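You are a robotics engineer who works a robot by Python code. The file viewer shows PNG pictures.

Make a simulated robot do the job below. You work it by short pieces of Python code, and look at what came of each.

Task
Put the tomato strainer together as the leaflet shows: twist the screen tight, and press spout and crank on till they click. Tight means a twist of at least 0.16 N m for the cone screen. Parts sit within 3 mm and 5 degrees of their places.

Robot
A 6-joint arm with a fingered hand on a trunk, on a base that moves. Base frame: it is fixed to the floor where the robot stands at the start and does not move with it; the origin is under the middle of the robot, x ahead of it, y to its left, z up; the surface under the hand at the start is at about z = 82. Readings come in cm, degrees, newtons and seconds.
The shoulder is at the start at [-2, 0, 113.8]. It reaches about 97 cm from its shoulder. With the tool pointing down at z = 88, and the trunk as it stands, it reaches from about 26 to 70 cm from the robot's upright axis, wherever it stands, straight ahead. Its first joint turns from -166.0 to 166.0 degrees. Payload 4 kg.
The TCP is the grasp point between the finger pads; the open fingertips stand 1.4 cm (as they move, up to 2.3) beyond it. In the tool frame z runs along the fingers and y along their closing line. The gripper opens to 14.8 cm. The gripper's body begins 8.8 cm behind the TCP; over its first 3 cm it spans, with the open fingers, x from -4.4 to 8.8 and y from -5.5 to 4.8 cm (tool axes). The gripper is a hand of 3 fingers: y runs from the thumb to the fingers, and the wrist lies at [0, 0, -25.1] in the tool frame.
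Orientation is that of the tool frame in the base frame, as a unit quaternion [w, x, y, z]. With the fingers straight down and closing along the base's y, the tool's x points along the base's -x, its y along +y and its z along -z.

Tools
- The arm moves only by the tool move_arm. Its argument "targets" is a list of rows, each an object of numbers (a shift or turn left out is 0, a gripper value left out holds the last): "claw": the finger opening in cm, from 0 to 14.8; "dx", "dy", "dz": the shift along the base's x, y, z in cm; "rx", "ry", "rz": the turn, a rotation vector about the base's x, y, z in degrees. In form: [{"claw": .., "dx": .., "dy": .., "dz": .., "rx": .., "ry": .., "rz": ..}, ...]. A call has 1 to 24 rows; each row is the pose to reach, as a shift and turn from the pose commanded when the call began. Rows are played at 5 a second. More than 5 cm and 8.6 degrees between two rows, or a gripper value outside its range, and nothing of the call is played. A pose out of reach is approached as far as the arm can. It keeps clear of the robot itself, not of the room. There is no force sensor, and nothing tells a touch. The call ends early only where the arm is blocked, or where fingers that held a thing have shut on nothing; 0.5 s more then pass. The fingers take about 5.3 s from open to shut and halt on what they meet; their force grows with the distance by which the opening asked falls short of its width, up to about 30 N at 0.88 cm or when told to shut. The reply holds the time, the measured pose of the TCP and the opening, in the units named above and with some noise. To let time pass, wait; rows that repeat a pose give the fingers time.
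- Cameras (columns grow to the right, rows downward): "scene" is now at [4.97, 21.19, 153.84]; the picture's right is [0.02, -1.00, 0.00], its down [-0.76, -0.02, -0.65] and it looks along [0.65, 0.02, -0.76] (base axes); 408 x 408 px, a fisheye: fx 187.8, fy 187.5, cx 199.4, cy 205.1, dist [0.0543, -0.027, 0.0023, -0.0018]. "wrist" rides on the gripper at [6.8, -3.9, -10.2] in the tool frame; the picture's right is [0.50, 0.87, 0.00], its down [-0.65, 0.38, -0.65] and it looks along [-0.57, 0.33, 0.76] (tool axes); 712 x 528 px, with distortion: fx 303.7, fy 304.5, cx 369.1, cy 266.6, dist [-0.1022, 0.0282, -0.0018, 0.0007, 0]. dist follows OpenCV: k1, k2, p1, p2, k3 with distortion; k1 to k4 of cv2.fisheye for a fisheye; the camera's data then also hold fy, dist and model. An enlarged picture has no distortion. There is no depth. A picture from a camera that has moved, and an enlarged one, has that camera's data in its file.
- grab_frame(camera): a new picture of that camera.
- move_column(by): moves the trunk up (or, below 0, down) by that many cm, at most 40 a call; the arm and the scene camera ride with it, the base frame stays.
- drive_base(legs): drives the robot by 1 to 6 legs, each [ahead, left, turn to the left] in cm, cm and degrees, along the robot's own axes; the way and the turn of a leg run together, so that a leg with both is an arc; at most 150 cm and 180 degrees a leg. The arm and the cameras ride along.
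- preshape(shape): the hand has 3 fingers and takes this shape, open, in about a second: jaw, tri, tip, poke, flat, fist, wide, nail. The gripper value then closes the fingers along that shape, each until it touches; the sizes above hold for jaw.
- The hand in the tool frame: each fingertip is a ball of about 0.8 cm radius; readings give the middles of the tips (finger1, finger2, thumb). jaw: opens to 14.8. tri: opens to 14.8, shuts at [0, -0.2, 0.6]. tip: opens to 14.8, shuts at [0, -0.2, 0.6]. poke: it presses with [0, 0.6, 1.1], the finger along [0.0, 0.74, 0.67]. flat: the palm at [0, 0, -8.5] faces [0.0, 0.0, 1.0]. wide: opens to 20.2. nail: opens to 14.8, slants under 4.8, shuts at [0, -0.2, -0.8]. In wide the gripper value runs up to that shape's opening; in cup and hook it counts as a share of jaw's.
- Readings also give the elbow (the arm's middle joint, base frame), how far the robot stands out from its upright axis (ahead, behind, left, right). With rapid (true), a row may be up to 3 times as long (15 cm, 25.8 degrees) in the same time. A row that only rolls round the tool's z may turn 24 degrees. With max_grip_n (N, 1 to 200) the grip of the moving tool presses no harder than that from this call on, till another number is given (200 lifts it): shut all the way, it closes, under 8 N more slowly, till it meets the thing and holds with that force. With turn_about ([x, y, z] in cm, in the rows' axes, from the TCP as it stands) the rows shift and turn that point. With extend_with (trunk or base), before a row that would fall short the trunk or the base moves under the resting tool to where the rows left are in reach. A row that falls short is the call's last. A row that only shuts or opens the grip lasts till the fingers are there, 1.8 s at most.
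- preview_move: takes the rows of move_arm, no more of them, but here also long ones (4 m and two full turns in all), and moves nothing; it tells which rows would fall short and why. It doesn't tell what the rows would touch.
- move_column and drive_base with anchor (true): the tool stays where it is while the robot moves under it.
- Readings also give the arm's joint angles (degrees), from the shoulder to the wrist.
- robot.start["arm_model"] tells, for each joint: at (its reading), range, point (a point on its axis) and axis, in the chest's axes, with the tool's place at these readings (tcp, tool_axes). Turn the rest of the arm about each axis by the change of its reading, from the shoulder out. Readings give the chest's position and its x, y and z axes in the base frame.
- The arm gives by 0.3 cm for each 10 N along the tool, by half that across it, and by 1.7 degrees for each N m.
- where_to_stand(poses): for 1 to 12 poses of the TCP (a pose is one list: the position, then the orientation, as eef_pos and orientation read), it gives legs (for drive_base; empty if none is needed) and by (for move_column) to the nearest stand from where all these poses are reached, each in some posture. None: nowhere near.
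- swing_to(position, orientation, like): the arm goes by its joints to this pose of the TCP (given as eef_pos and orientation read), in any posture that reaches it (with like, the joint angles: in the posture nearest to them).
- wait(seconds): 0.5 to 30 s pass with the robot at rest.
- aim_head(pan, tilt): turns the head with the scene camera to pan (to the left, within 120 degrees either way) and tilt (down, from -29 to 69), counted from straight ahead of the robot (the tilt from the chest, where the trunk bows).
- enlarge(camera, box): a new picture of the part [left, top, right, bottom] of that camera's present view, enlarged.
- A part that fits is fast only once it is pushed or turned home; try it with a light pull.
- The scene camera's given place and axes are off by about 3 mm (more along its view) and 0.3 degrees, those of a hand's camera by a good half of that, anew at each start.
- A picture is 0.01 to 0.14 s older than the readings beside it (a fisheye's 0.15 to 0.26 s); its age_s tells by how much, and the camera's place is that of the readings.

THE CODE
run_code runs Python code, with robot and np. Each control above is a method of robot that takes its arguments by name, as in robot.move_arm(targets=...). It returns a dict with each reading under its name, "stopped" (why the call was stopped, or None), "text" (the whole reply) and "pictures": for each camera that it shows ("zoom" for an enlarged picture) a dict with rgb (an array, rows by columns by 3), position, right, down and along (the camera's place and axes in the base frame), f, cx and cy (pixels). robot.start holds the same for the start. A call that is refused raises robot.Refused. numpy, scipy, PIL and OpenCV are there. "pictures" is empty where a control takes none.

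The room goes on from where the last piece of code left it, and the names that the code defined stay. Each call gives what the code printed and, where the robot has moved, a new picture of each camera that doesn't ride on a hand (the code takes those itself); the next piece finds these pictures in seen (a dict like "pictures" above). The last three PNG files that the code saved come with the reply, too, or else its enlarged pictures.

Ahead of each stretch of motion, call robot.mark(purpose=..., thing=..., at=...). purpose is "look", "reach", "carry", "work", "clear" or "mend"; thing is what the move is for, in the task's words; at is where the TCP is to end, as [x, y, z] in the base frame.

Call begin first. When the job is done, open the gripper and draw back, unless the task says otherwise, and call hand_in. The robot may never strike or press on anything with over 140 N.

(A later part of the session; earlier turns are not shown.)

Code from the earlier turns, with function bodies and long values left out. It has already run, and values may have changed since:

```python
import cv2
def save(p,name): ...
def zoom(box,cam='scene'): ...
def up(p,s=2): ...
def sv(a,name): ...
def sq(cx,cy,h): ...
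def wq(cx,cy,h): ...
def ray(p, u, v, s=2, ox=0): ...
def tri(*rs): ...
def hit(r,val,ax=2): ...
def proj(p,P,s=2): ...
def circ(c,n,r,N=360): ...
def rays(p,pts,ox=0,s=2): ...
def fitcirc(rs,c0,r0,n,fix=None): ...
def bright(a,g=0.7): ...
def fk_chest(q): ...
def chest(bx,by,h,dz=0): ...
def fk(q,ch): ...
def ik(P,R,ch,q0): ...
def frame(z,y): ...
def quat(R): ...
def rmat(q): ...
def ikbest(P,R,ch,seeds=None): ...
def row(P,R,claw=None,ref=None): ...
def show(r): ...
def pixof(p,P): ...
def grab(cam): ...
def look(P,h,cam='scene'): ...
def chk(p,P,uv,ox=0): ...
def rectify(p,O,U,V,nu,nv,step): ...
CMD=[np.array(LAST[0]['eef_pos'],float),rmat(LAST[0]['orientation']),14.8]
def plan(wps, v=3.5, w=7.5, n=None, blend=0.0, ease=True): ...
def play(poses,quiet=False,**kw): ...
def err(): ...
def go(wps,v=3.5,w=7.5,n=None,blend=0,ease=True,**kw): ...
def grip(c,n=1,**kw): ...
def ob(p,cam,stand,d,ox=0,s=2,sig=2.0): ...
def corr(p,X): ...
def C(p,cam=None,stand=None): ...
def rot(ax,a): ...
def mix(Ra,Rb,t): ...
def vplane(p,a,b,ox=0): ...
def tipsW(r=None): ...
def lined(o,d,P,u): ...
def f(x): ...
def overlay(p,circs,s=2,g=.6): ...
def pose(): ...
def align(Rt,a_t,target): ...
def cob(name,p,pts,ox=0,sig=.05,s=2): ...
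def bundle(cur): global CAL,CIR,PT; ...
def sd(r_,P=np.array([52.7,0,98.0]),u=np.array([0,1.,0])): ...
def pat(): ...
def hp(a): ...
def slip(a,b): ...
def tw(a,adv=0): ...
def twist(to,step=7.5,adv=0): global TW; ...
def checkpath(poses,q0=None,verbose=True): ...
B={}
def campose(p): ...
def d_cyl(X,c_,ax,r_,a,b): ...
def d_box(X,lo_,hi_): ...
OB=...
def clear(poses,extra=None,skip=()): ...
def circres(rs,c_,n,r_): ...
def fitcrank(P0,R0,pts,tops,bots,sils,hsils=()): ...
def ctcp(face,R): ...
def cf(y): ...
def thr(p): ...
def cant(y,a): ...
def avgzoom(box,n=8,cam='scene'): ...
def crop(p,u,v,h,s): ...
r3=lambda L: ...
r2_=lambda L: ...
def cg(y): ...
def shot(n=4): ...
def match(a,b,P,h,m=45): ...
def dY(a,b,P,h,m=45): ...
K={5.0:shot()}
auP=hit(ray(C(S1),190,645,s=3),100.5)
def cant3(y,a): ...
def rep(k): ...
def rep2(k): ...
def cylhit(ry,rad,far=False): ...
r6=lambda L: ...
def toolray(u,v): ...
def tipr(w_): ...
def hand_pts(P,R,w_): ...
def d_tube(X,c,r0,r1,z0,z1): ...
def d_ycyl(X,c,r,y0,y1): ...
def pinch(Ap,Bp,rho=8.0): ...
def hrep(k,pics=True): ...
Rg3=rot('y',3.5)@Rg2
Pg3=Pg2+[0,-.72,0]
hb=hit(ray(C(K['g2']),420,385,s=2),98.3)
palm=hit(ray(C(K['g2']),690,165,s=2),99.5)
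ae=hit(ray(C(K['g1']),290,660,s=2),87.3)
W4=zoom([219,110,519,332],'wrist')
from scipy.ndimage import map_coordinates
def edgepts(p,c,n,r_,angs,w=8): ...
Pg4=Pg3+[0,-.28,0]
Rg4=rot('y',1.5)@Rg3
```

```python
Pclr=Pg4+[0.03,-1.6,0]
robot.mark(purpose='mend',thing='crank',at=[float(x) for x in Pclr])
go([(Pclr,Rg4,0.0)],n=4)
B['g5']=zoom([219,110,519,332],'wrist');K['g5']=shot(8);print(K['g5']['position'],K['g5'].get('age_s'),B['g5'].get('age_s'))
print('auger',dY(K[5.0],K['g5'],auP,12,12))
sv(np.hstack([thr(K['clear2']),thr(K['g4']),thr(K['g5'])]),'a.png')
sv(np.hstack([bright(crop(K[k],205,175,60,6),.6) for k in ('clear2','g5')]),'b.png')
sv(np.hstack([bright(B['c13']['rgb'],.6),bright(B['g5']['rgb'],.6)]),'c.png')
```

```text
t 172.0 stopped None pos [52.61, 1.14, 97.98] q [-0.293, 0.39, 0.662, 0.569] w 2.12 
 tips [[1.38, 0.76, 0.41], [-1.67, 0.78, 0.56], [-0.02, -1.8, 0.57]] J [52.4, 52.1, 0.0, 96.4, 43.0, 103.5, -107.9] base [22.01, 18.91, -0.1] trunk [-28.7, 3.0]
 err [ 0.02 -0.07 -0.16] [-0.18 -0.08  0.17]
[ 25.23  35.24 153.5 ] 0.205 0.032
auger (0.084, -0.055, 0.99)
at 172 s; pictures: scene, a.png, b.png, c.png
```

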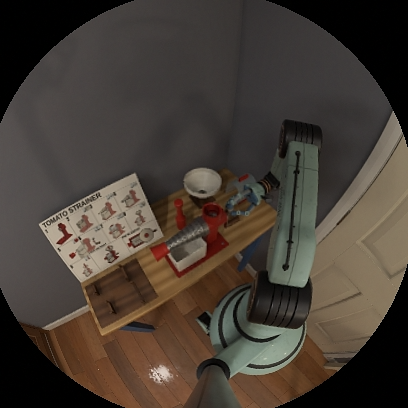

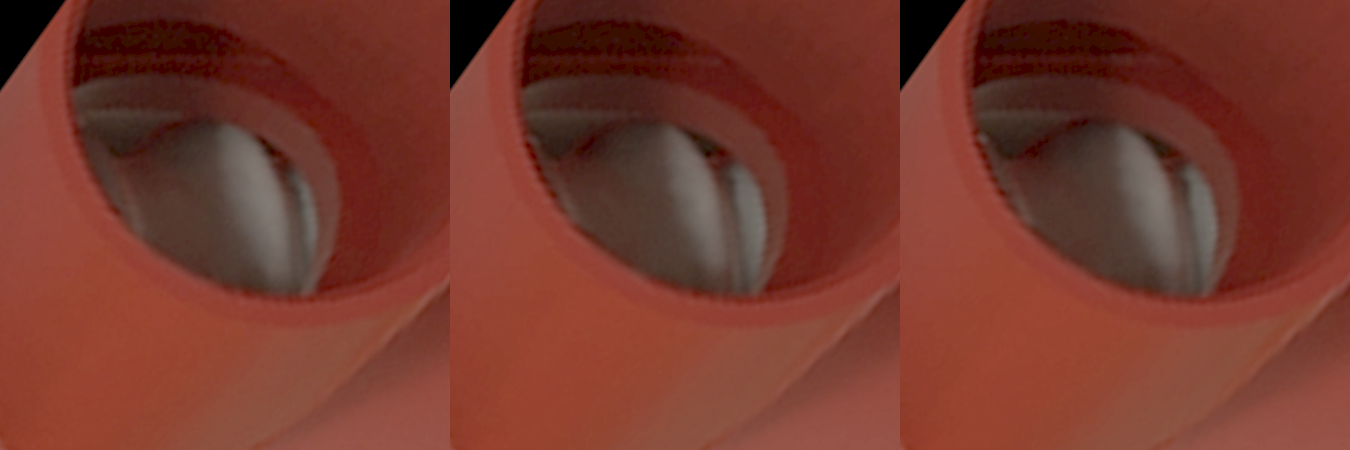

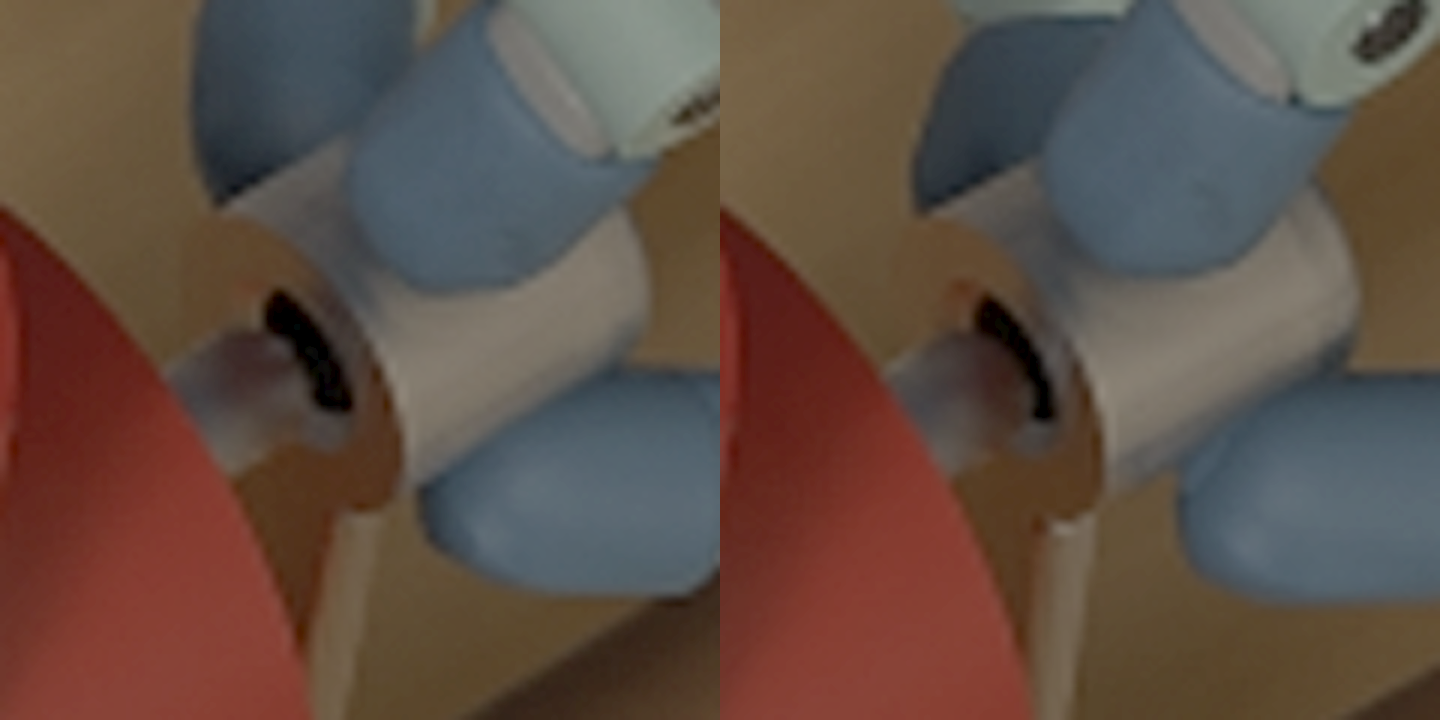

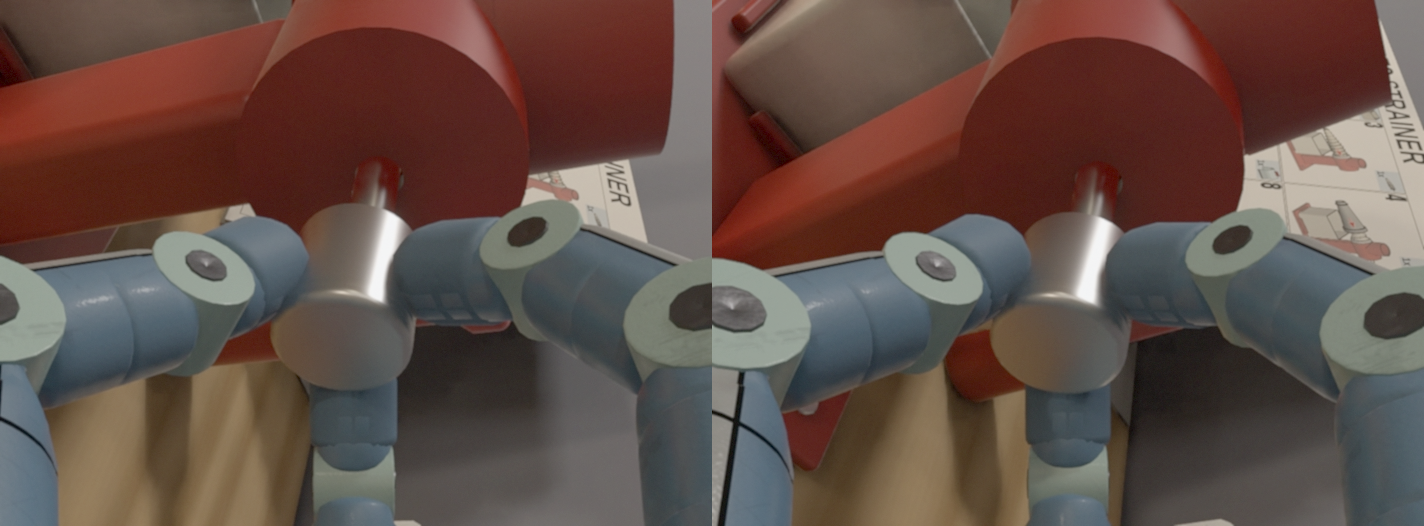

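```python
Pon=Pg4+[0.06,.25,.1]
robot.mark(purpose='carry',thing='crank',at=[float(x) for x in Pon])
go([(Pclr+[.03,.15,.1],Rg4),(Pon,Rg4)],v=0.4)
B['g6']=zoom([219,110,519,332],'wrist');K['g6']=shot(8);print(K['g6']['position'])
print('hub',dY(K['g2'],K['g6'],hb,6,16),'arm end vs g1',dY(K['g1'],K['g6'],ae,12,25),'auger',dY(K['g5'],K['g6'],auP,12,12))
sv(np.hstack([thr(K['clear2']),thr(K['g5']),thr(K['g6'])]),'a.png')
```

```text
t 173.5 stopped None pos [52.62, 2.96, 98.17] q [-0.293, 0.39, 0.661, 0.57] w 2.12 
 tips [[1.38, 0.76, 0.41], [-1.67, 0.78, 0.56], [-0.02, -1.8, 0.57]] J [51.2, 50.7, 0.0, 99.8, 43.8, 101.7, -108.9] base [22.01, 18.91, -0.1] trunk [-28.7, 3.0]
 err [-0.   -0.1  -0.07] [-0.04 -0.09  0.09]
[ 25.23  35.25 153.5 ]
hub (-0.876, 0.059, 0.99) arm end vs g1 (-0.776, -0.242, 0.97) auger (-0.529, -0.108, 0.93)
at 174 s; pictures: scene, a.png
```

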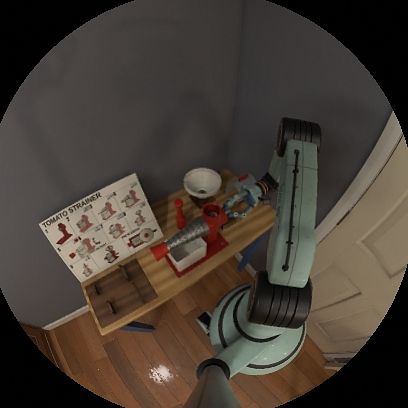

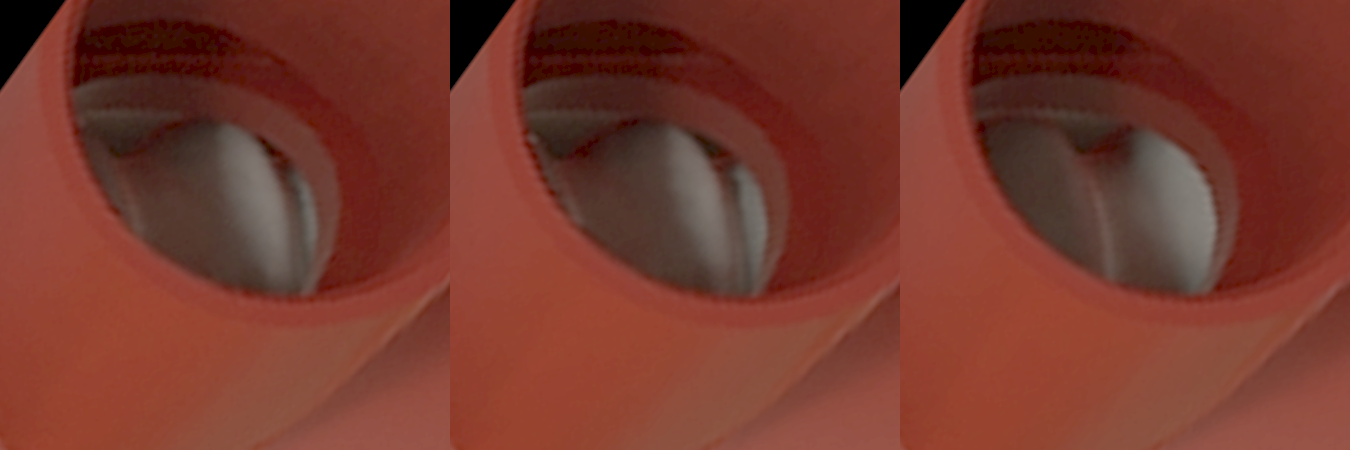

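```python
def barrelfit(p):
    c=np.array([52.63,6.05,98.05])
    for w_ in (14,5,3):
        uv=proj(C(p),circ(c,[0,1,0],3.35,360),s=1);vmin=uv[:,1].min();angs=[i for i in range(1,359,5) if uv[i,1]<vmin+62]
        e=edgepts(p,c,[0,1,0],3.35,angs,w_);x,res=fitcirc([ray(C(p),a_,b_,s=1) for a_,b_ in e],c,3.35,[0,1,0],fix=[3]);c=x[:3]
    return c,res
ims=[]
for k in ('c5','c6','c11','c12','c13','c17','g1','g4','g5','g6'):
    c,res=barrelfit(B[k]);print(k,c,res,c-np.array(C(B[k])['position']))
    if k in ('c12','c13','g4','g5','g6','g1'):
        gap={'c12':.35,'c13':2.6,'g4':1.0,'g5':2.55,'g6':.9,'g1':0.0}[k]
        ims.append(overlay(C(B[k]),[(c,[0,1,0],3.35),(c+[0,-gap,0],[0,1,0],1.3),(c+[0,-gap-2.5,0],[0,1,0],1.27)],s=2)[260:860,450:1000])
sv(np.vstack([np.hstack(ims[:3]),np.hstack(ims[3:])]),'a.png')
sv(np.hstack([bright(up(K[5.0]),.6),bright(up(K['g6']),.6)]),'b.png')
```

```text
c5 [52.77  6.11 98.12] 0.006 [ 8.36 14.06 -3.39]
c6 [52.59  6.01 98.07] 0.007 [ 8.34 12.19 -3.35]
c11 [52.59  6.28 97.99] 0.005 [ 8.37 13.94 -3.32]
c12 [52.69  6.06 98.14] 0.007 [ 8.27 11.43 -3.85]
c13 [52.67  6.09 98.06] 0.007 [ 8.22 13.81 -3.78]
c17 [52.67  5.98 98.16] 0.005 [ 7.63 11.3  -4.71]
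g1 [52.78  6.03 98.12] 0.007 [ 8.03 11.5  -4.92]
g4 [52.61  6.04 98.12] 0.008 [ 7.54 12.31 -5.56]
g5 [52.6   6.08 98.06] 0.007 [ 7.5  14.04 -5.53]
g6 [52.66  6.12 98.14] 0.007 [ 7.5  12.21 -5.6 ]
at 174 s; pictures: a.png, b.png
```

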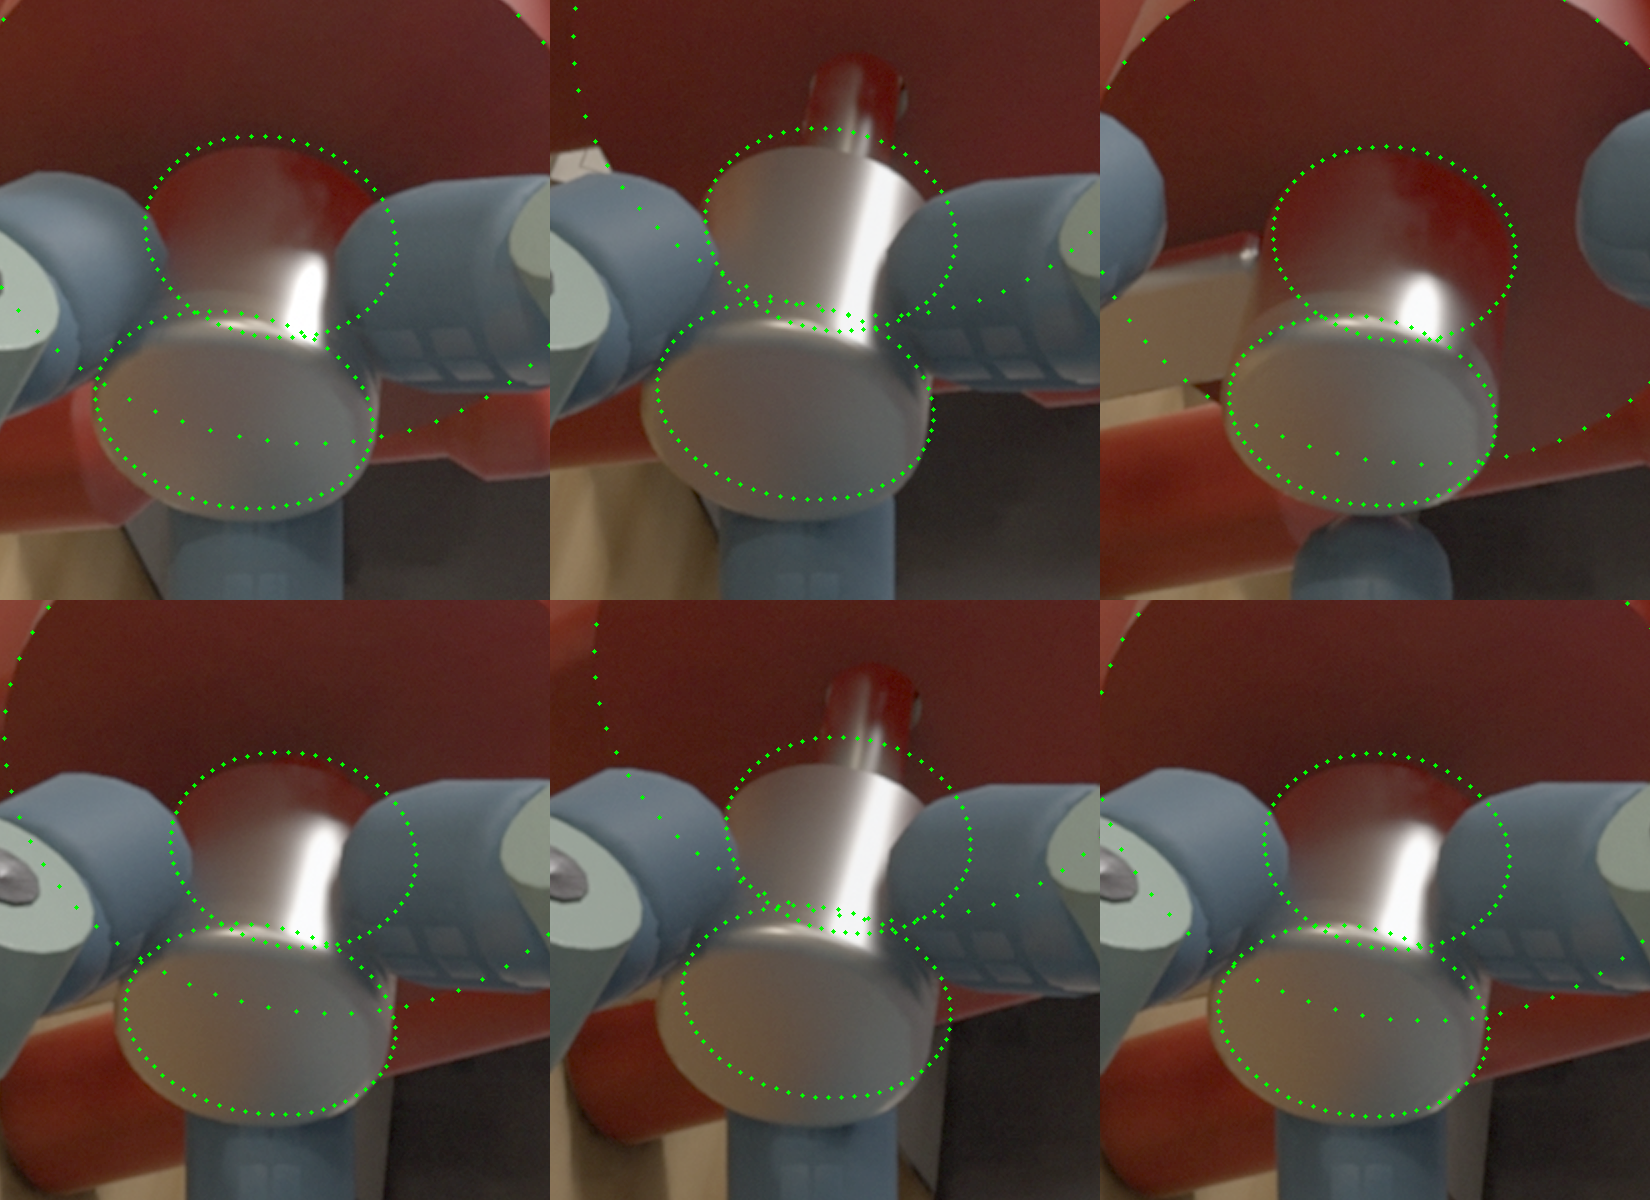

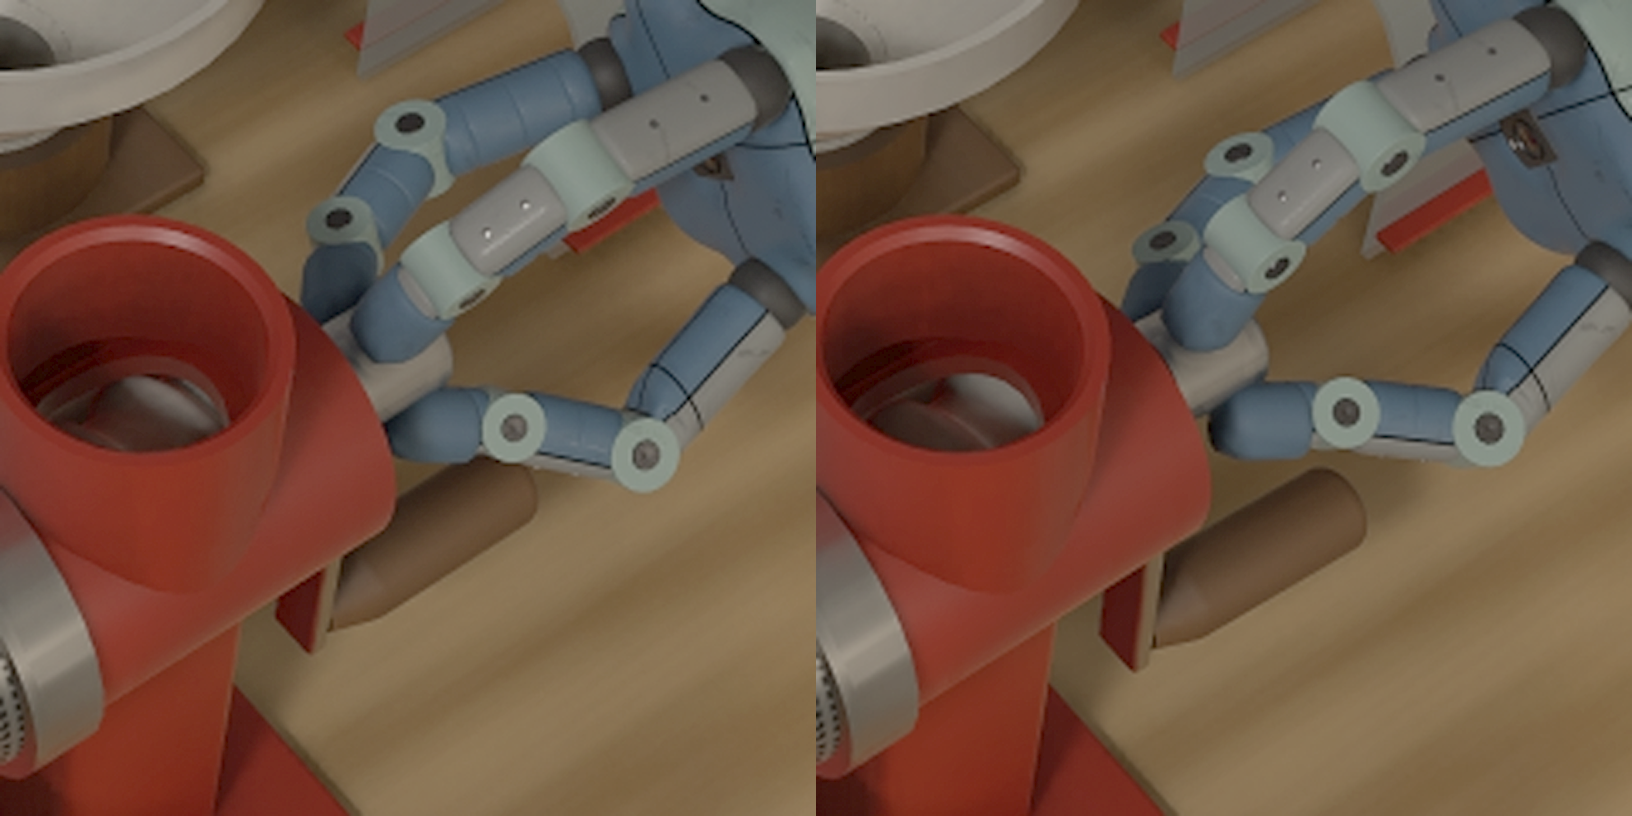

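```python
def augpos(p):
    a=thr(p).astype(float)[235:265,150:330].mean(0);a=cv2.GaussianBlur(a[None],(0,0),1.5)[0]
    red=a[:,0]-a[:,1];return 150+int(np.argmax(red[30:160]-cv2.GaussianBlur(red[None],(0,0),12)[0][30:160]))+30
print([(k,augpos(K[k])) for k in ('clear2',5.7,'L6.3','rel','g1','g2','g5','g6')])
Pon2=Pon+[-.13,0,0]
play([(Pon2+[0,y,0],Rg4,0.0) for y in (0.02,.2,.4,.55,.6)])
B['g7']=zoom([219,110,519,332],'wrist');K['g7']=shot(8);print(K['g7']['position'],augpos(K['g7']))
c,res=barrelfit(B['g7']);print(c-np.array(C(B['g7'])['position']))
print('hub',dY(K['g2'],K['g7'],hb,6,16))
sv(np.hstack([thr(K['g5']),thr(K['g6']),thr(K['g7'])]),'a.png')
```

```text
[('clear2', 292), (5.7, 274), ('L6.3', 253), ('rel', 241), ('g1', 248), ('g2', 257), ('g5', 284), ('g6', 246)]
t 174.7 stopped None pos [52.57, 3.54, 98.13] q [-0.292, 0.392, 0.661, 0.569] w 2.16 
 tips [[1.38, 0.76, 0.41], [-1.63, 0.97, 0.58], [-0.02, -1.8, 0.57]] J [50.9, 50.1, 0.0, 101.0, 44.1, 101.0, -109.2] base [22.01, 18.91, -0.1] trunk [-28.7, 3.0]
 err [ 0.08 -0.12 -0.11] [-0.23  0.01 -0.09]
[ 25.24  35.25 153.5 ] 229
[ 7.58 11.56 -5.65]
hub (-0.236, 0.021, 0.99)
at 175 s; pictures: scene, a.png
```

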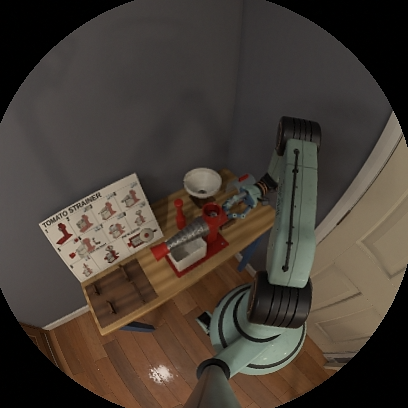

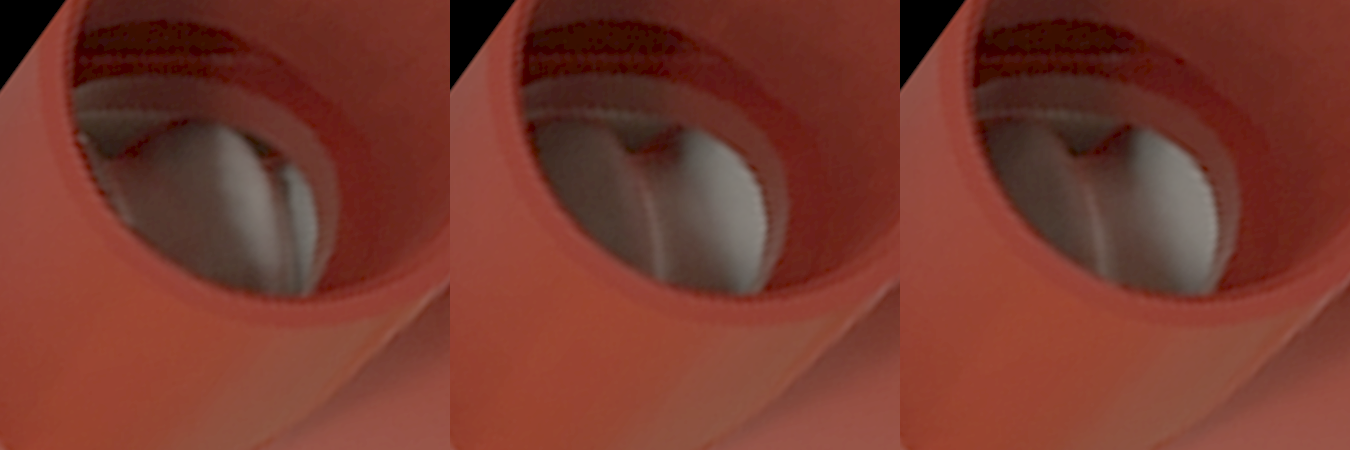

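```python
def cant4(dy,a):
    P=Pon2+[0,dy,0];piv=np.array([52.62,5.4+(dy-.88),98.02]);Qx=rot('x',-a);return (piv+Qx@(P-piv),Qx@Rg4,0.0)
robot.mark(purpose='mend',thing='auger',at=[float(x) for x in cant4(-.45,13)[0]])
play([cant4(y,a) for y,a in ((.8,0),(.86,3),(.8,8),(.72,13),(.45,13),(.15,13),(-.15,13),(-.38,13),(-.45,13))])
B['g8']=zoom([219,110,519,332],'wrist');K['g8']=shot(8);print(K['g8']['position'],augpos(K['g8']))
print('hub',dY(K['g2'],K['g8'],hb,6,30),'arm end vs g1',dY(K['g1'],K['g8'],ae,12,55))
sv(np.hstack([thr(K['g5']),thr(K['g7']),thr(K['g8'])]),'a.png')
sv(np.hstack([bright(up(K['g7']),.6),bright(up(K['g8']),.6)]),'b.png');sv(np.hstack([bright(B['g7']['rgb'],.6),bright(B['g8']['rgb'],.6)]),'c.png')
```

```text
t 177.0 stopped None pos [52.58, 2.73, 98.43] q [-0.247, 0.422, 0.719, 0.493] w 2.14 
 tips [[1.38, 0.76, 0.41], [-1.63, 0.97, 0.58], [-0.01, -1.79, 0.47]] J [51.0, 42.5, 0.0, 104.3, 41.4, 91.9, -107.2] base [22.01, 18.91, -0.1] trunk [-28.7, 3.0]
 err [ 0.09  0.04 -0.13] [ 0.17  0.   -0.15]
[ 25.24  35.27 153.5 ] 283
hub (-1.176, 0.126, 0.93) arm end vs g1 (-1.342, 0.225, 0.77)
at 177 s; pictures: scene, a.png, b.png, c.png
```

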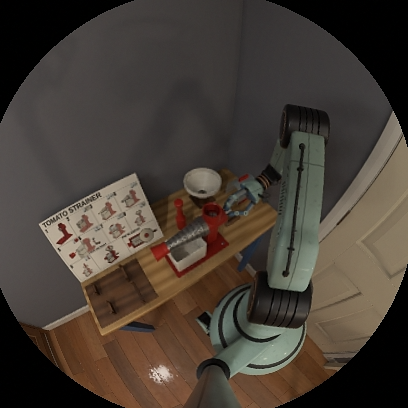

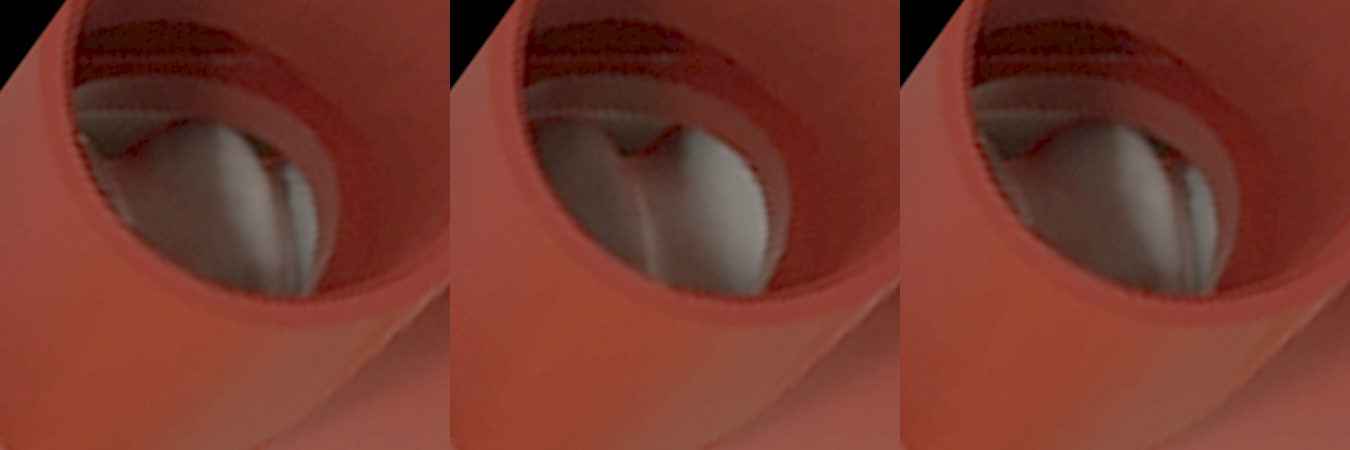

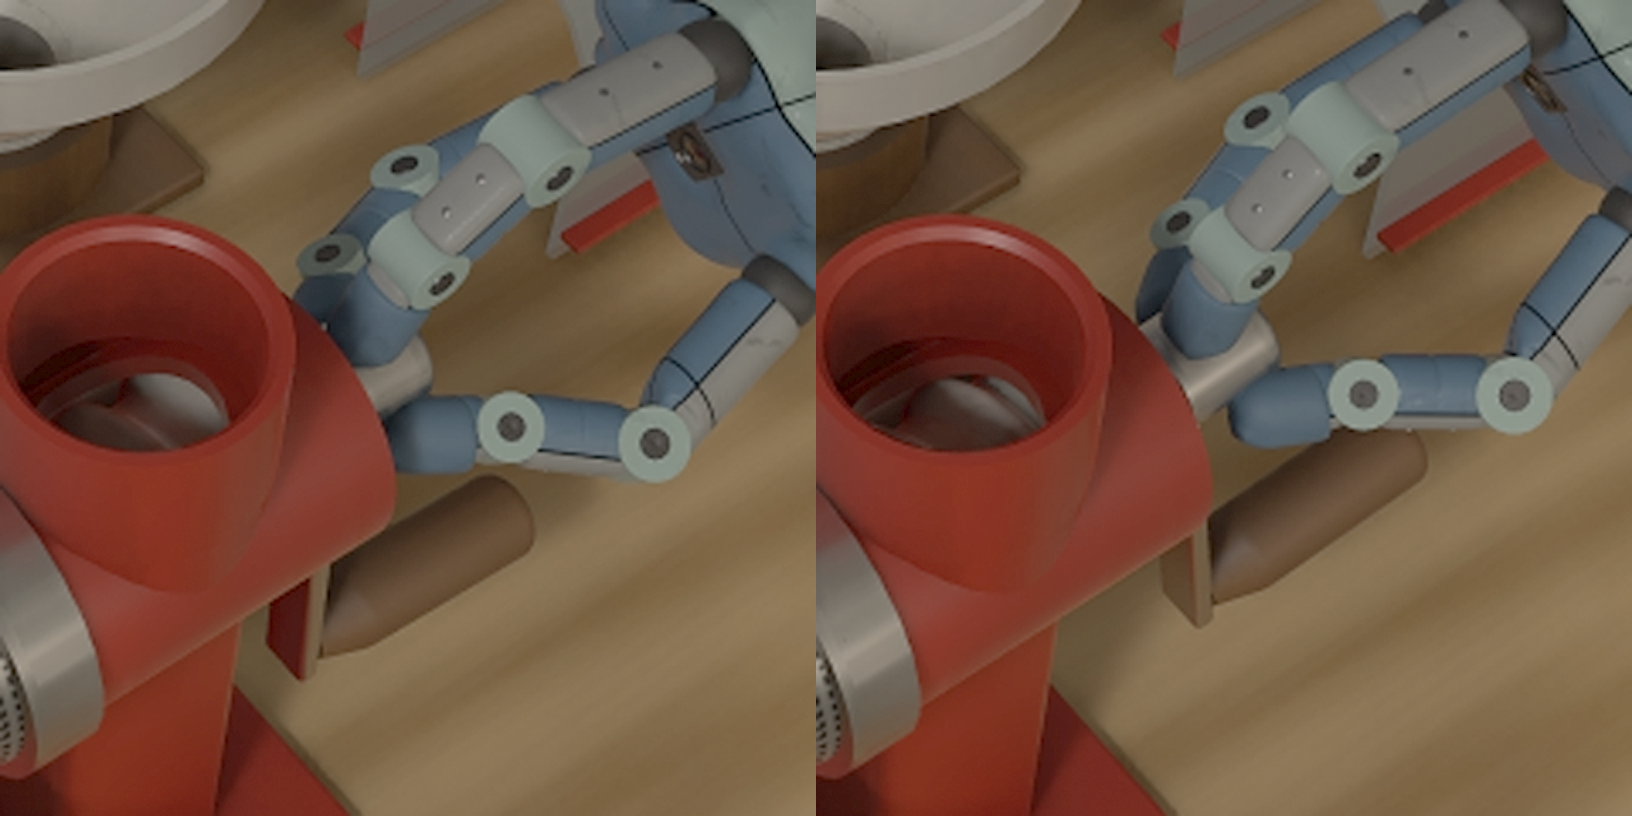

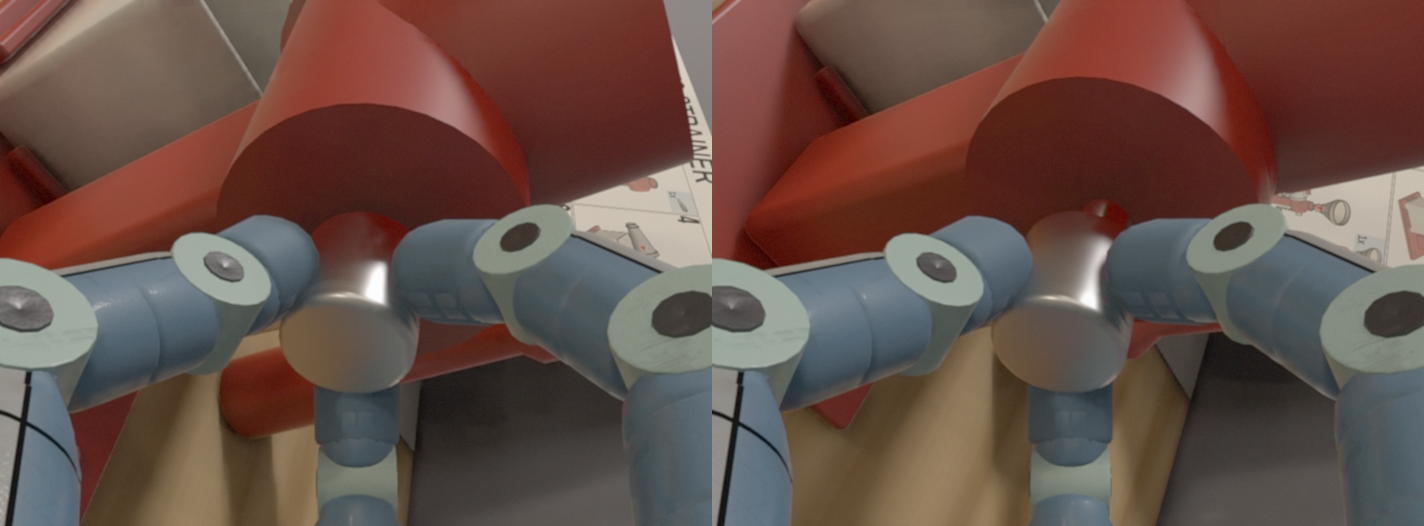

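```python
robot.mark(purpose='carry',thing='crank',at=[float(x) for x in cant4(.12,2)[0]])
play([cant4(y,a) for y,a in ((-.45,9),(-.45,5),(-.42,2),(-.25,2),(-.05,2),(.08,2),(.12,2))])
B['g9']=zoom([219,110,519,332],'wrist');K['g9']=shot(8);print(K['g9']['position'],augpos(K['g9']))
print('hub',dY(K['g2'],K['g9'],hb,6,30),'arm end vs g1',dY(K['g1'],K['g9'],ae,12,30))
sv(np.hstack([thr(K['g5']),thr(K['g8']),thr(K['g9'])]),'a.png')
```

```text
t 178.9 stopped None pos [52.51, 3.2, 98.2] q [-0.286, 0.396, 0.671, 0.557] w 2.11 
 tips [[1.52, 0.74, 0.53], [-1.63, 0.97, 0.58], [-0.01, -1.79, 0.47]] J [51.2, 49.2, 0.0, 101.0, 43.5, 99.9, -108.8] base [22.01, 18.91, -0.1] trunk [-28.7, 3.0]
 err [ 0.02  0.01 -0.09] [-0.19  0.02  0.07]
[ 25.24  35.25 153.5 ] 284
hub (-0.588, -0.034, 0.98) arm end vs g1 (-1.069, -0.102, 0.97)
at 179 s; pictures: scene, a.png
```

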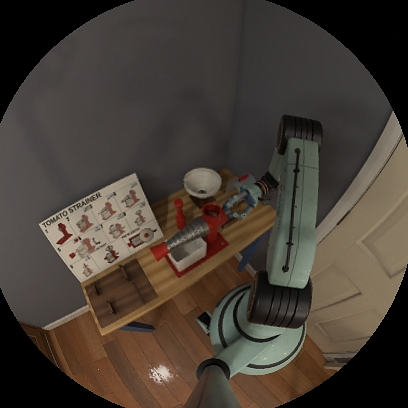

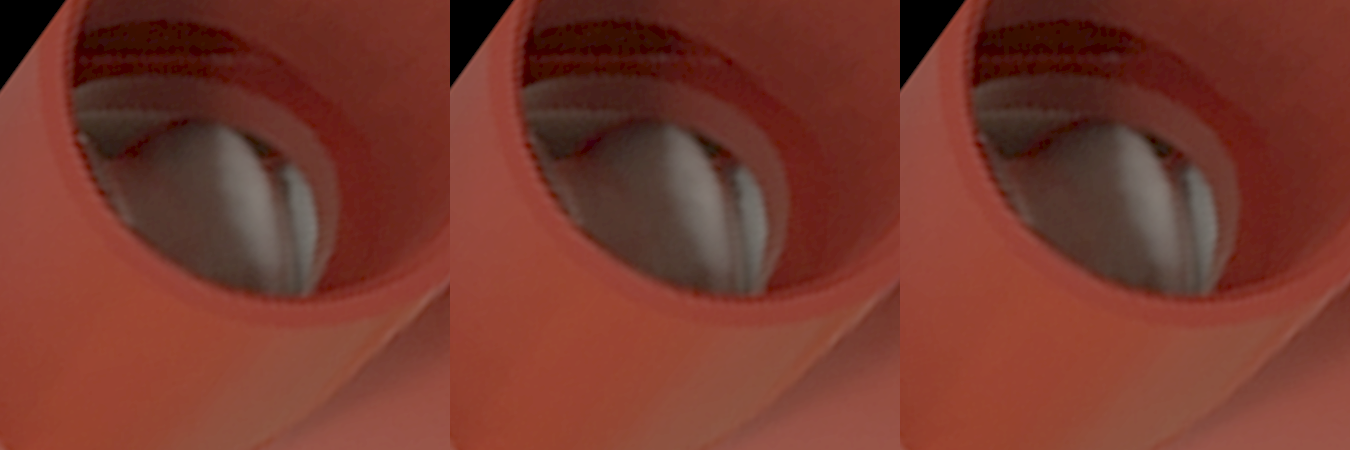

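```python
PH,RH,cH=pinch([52.55,11.55,101.5],[52.4,1.42,98.6]);print(PH,cH)
OB['hub']=lambda X:d_ycyl(X,(52.63,98.0),1.31,2.7,5.4)
robot.mark(purpose='reach',thing='crank',at=[float(x) for x in PH])
grip(4.4)
P0_,R0_=CMD[0].copy(),CMD[1].copy()
ps=plan([(P0_+[0.1,-2.0,1.0],mix(R0_,RH,.2),6.2),([54.2,1.4,103.3],mix(R0_,RH,.62),9.0),(PH+[0,-2.5,5.2],mix(R0_,RH,.92),cH-.2),(PH+[0,0,4.8],RH,cH),(PH+[0,0,1.9],RH,cH)],v=2.0,w=6.5,blend=1.0)
clear(ps)
K['rel2']=shot();print(augpos(K['rel2']),'hub',dY(K['g2'],K['rel2'],hb,6,30),'arm end vs g1',dY(K['g1'],K['rel2'],ae,12,30))
play(ps)
hrep('j1')
```

```text
[ 55.57   6.4  100.19] 10.568231862792013
t 180.1 stopped None pos [52.5, 3.19, 98.22] q [-0.285, 0.397, 0.671, 0.558] w 4.48 
 tips [[2.56, 1.52, 0.63], [-2.62, 1.44, 0.63], [0.05, -2.99, 0.55]] J [51.2, 49.1, 0.0, 101.0, 43.4, 99.9, -108.8] base [22.01, 18.91, -0.1] trunk [-28.7, 3.0]
 err [ 0.01  0.   -0.07] [-0.2  -0.04 -0.11]
{'spout': (4.2, 14), 'barrel': (1.0, 0), 'throat': (1.0, 14), 'wallR': (1.6, 2), 'hub': (0.7, 0), 'carm': (2.1, 0)}
284 hub (-0.548, -0.042, 0.97) arm end vs g1 (0.08, 0.421, 0.96)
t 183.5 stopped None pos [55.65, 6.42, 101.95] q [-0.102, 0.253, 0.955, 0.117] w 10.52 
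 tips [[5.16, 3.09, 0.53], [-5.24, 3.02, 0.62], [-0.08, -6.05, 0.63]] J [27.2, 14.2, 0.0, 114.9, 15.6, 60.4, -97.3] base [22.01, 18.91, -0.1] trunk [-28.7, 3.0]
 err [ 0.08  0.02 -0.14] [0.04 0.02 0.05]
[[ 52.75  11.55 103.29]
 [ 61.56   6.73 100.55]
 [ 52.57   1.45 100.29]]
[ 25.24  35.25 153.5 ]
at 184 s; pictures: scene, a.png, b.png, c.png
```

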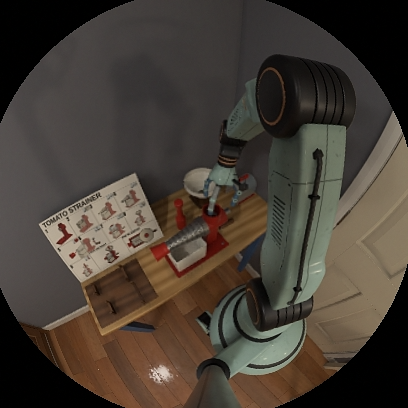

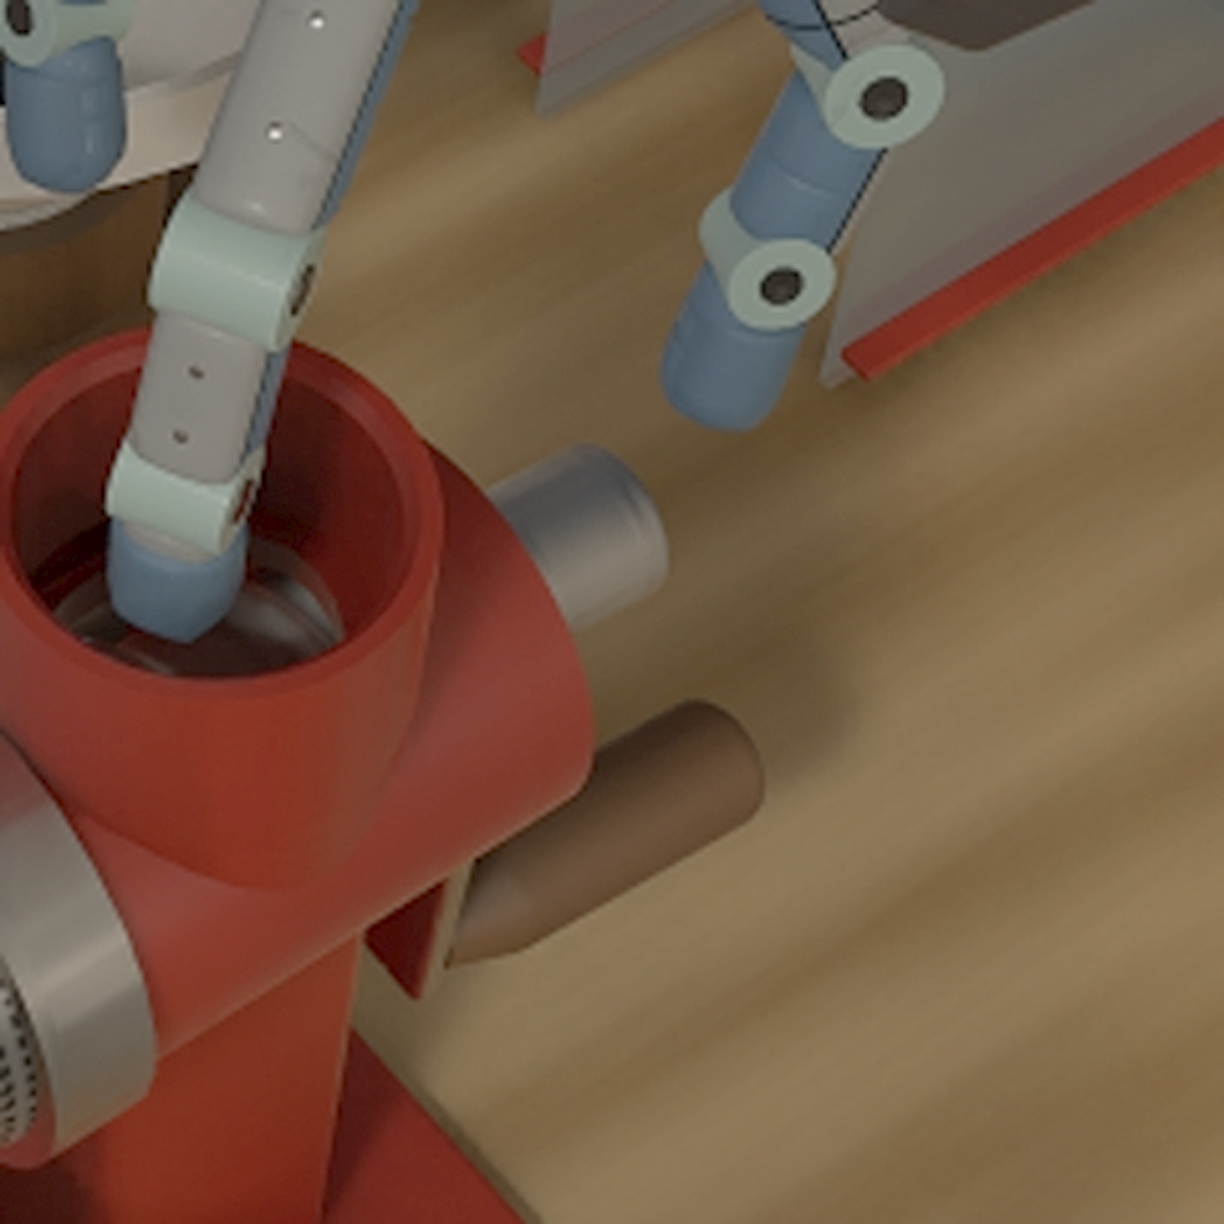

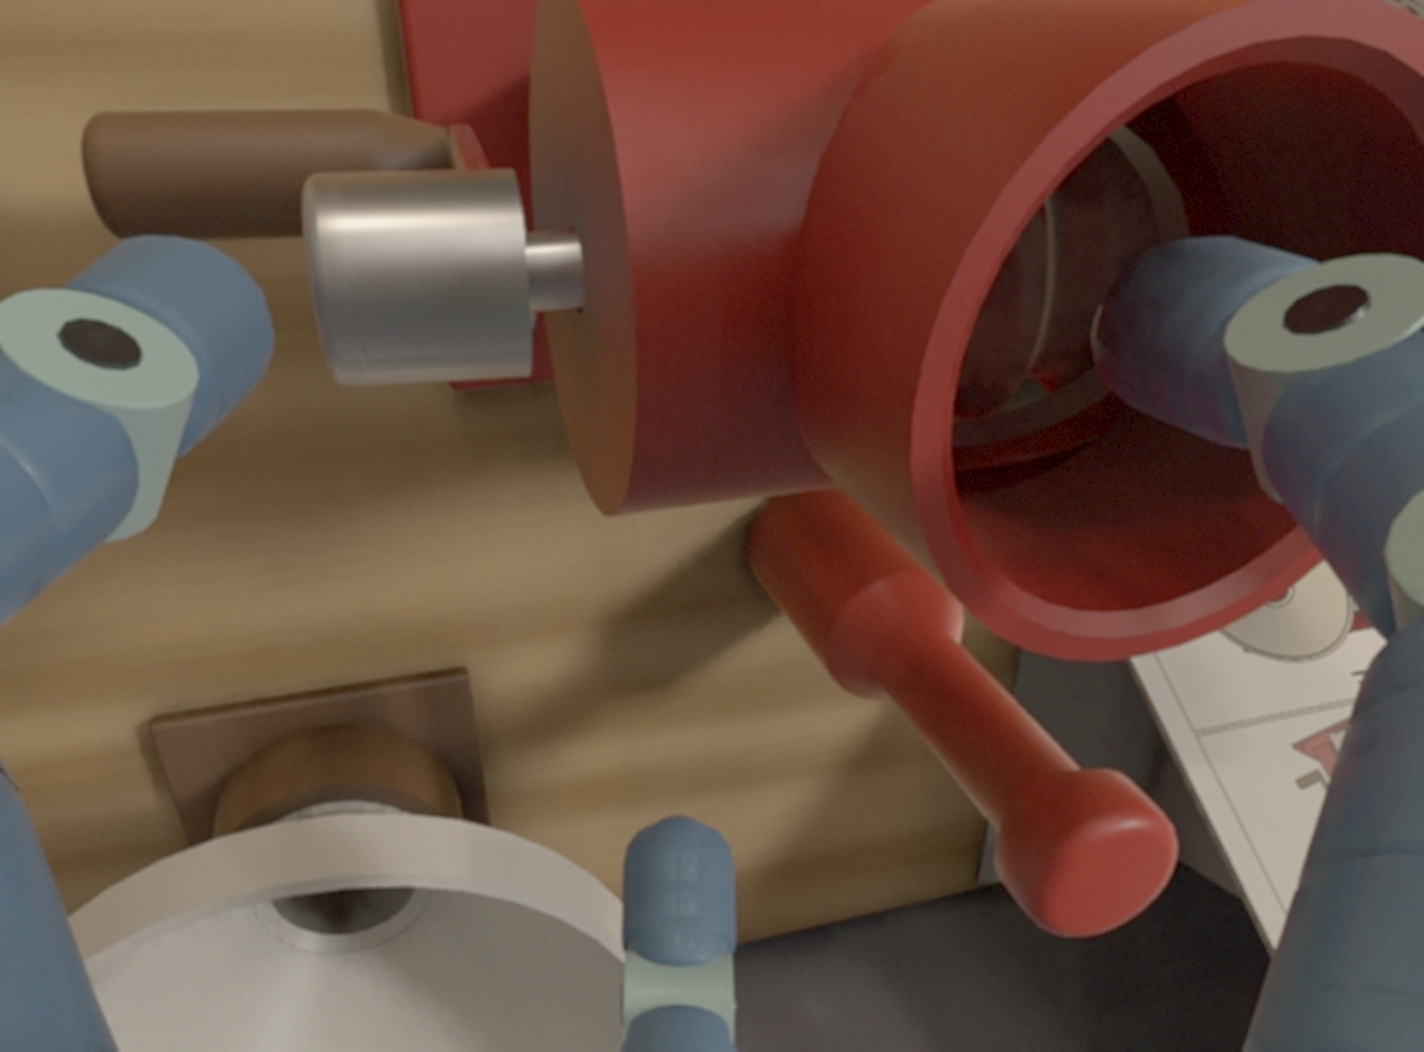

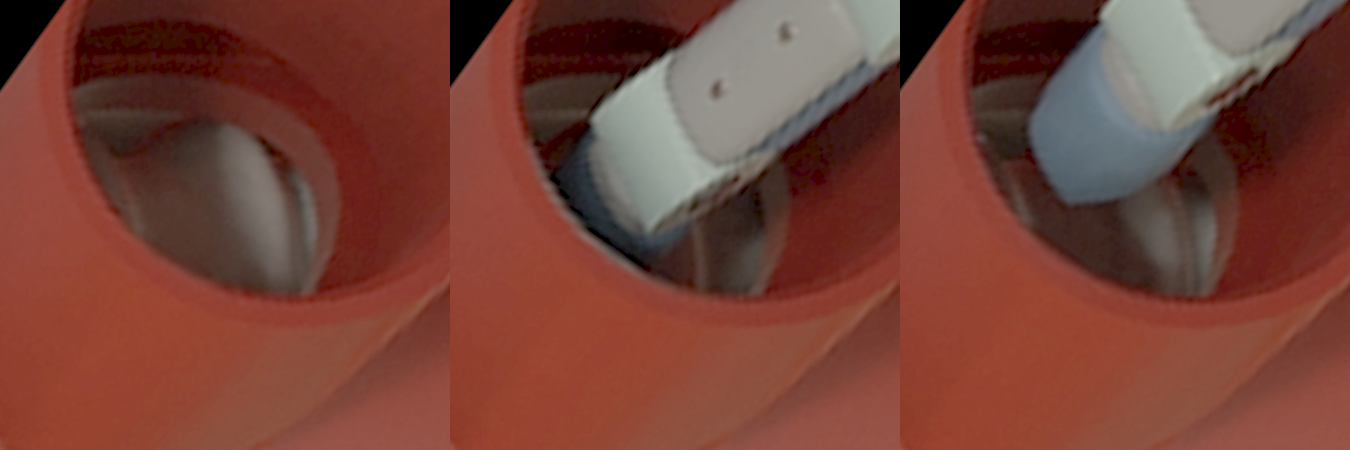

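```python
robot.mark(purpose='work',thing='crank',at=[float(x) for x in PH+[-.4,.1,-.9]])
play([(PH+[-.1,0,z],RH,cH) for z in (1.4,.7,.1,-.45,-.85)]+[(PH+[x,y,-.9],RH,cH-dc) for x,y,dc in ((-.2,.03,.5),(-.3,.06,1.0),(-.4,.1,1.5))])
hrep('j2')
```

```text
t 185.6 stopped None pos [55.26, 6.36, 99.88] q [-0.11, 0.25, 0.953, 0.129] w 9.2 
 tips [[5.09, 2.76, 0.56], [-4.42, 2.57, 0.58], [0.04, -5.55, 0.61]] J [27.8, 17.0, 0.0, 115.6, 17.1, 58.6, -99.7] base [22.02, 18.91, -0.1] trunk [-28.7, 3.0]
 err [ 0.09 -0.14  0.59] [1.64 0.53 0.29]
[[ 52.24  11.13 101.28]
 [ 60.23   6.72  98.61]
 [ 52.33   1.89  98.26]]
[ 25.2   35.25 153.51]
at 186 s; pictures: scene, a.png, b.png, c.png
```

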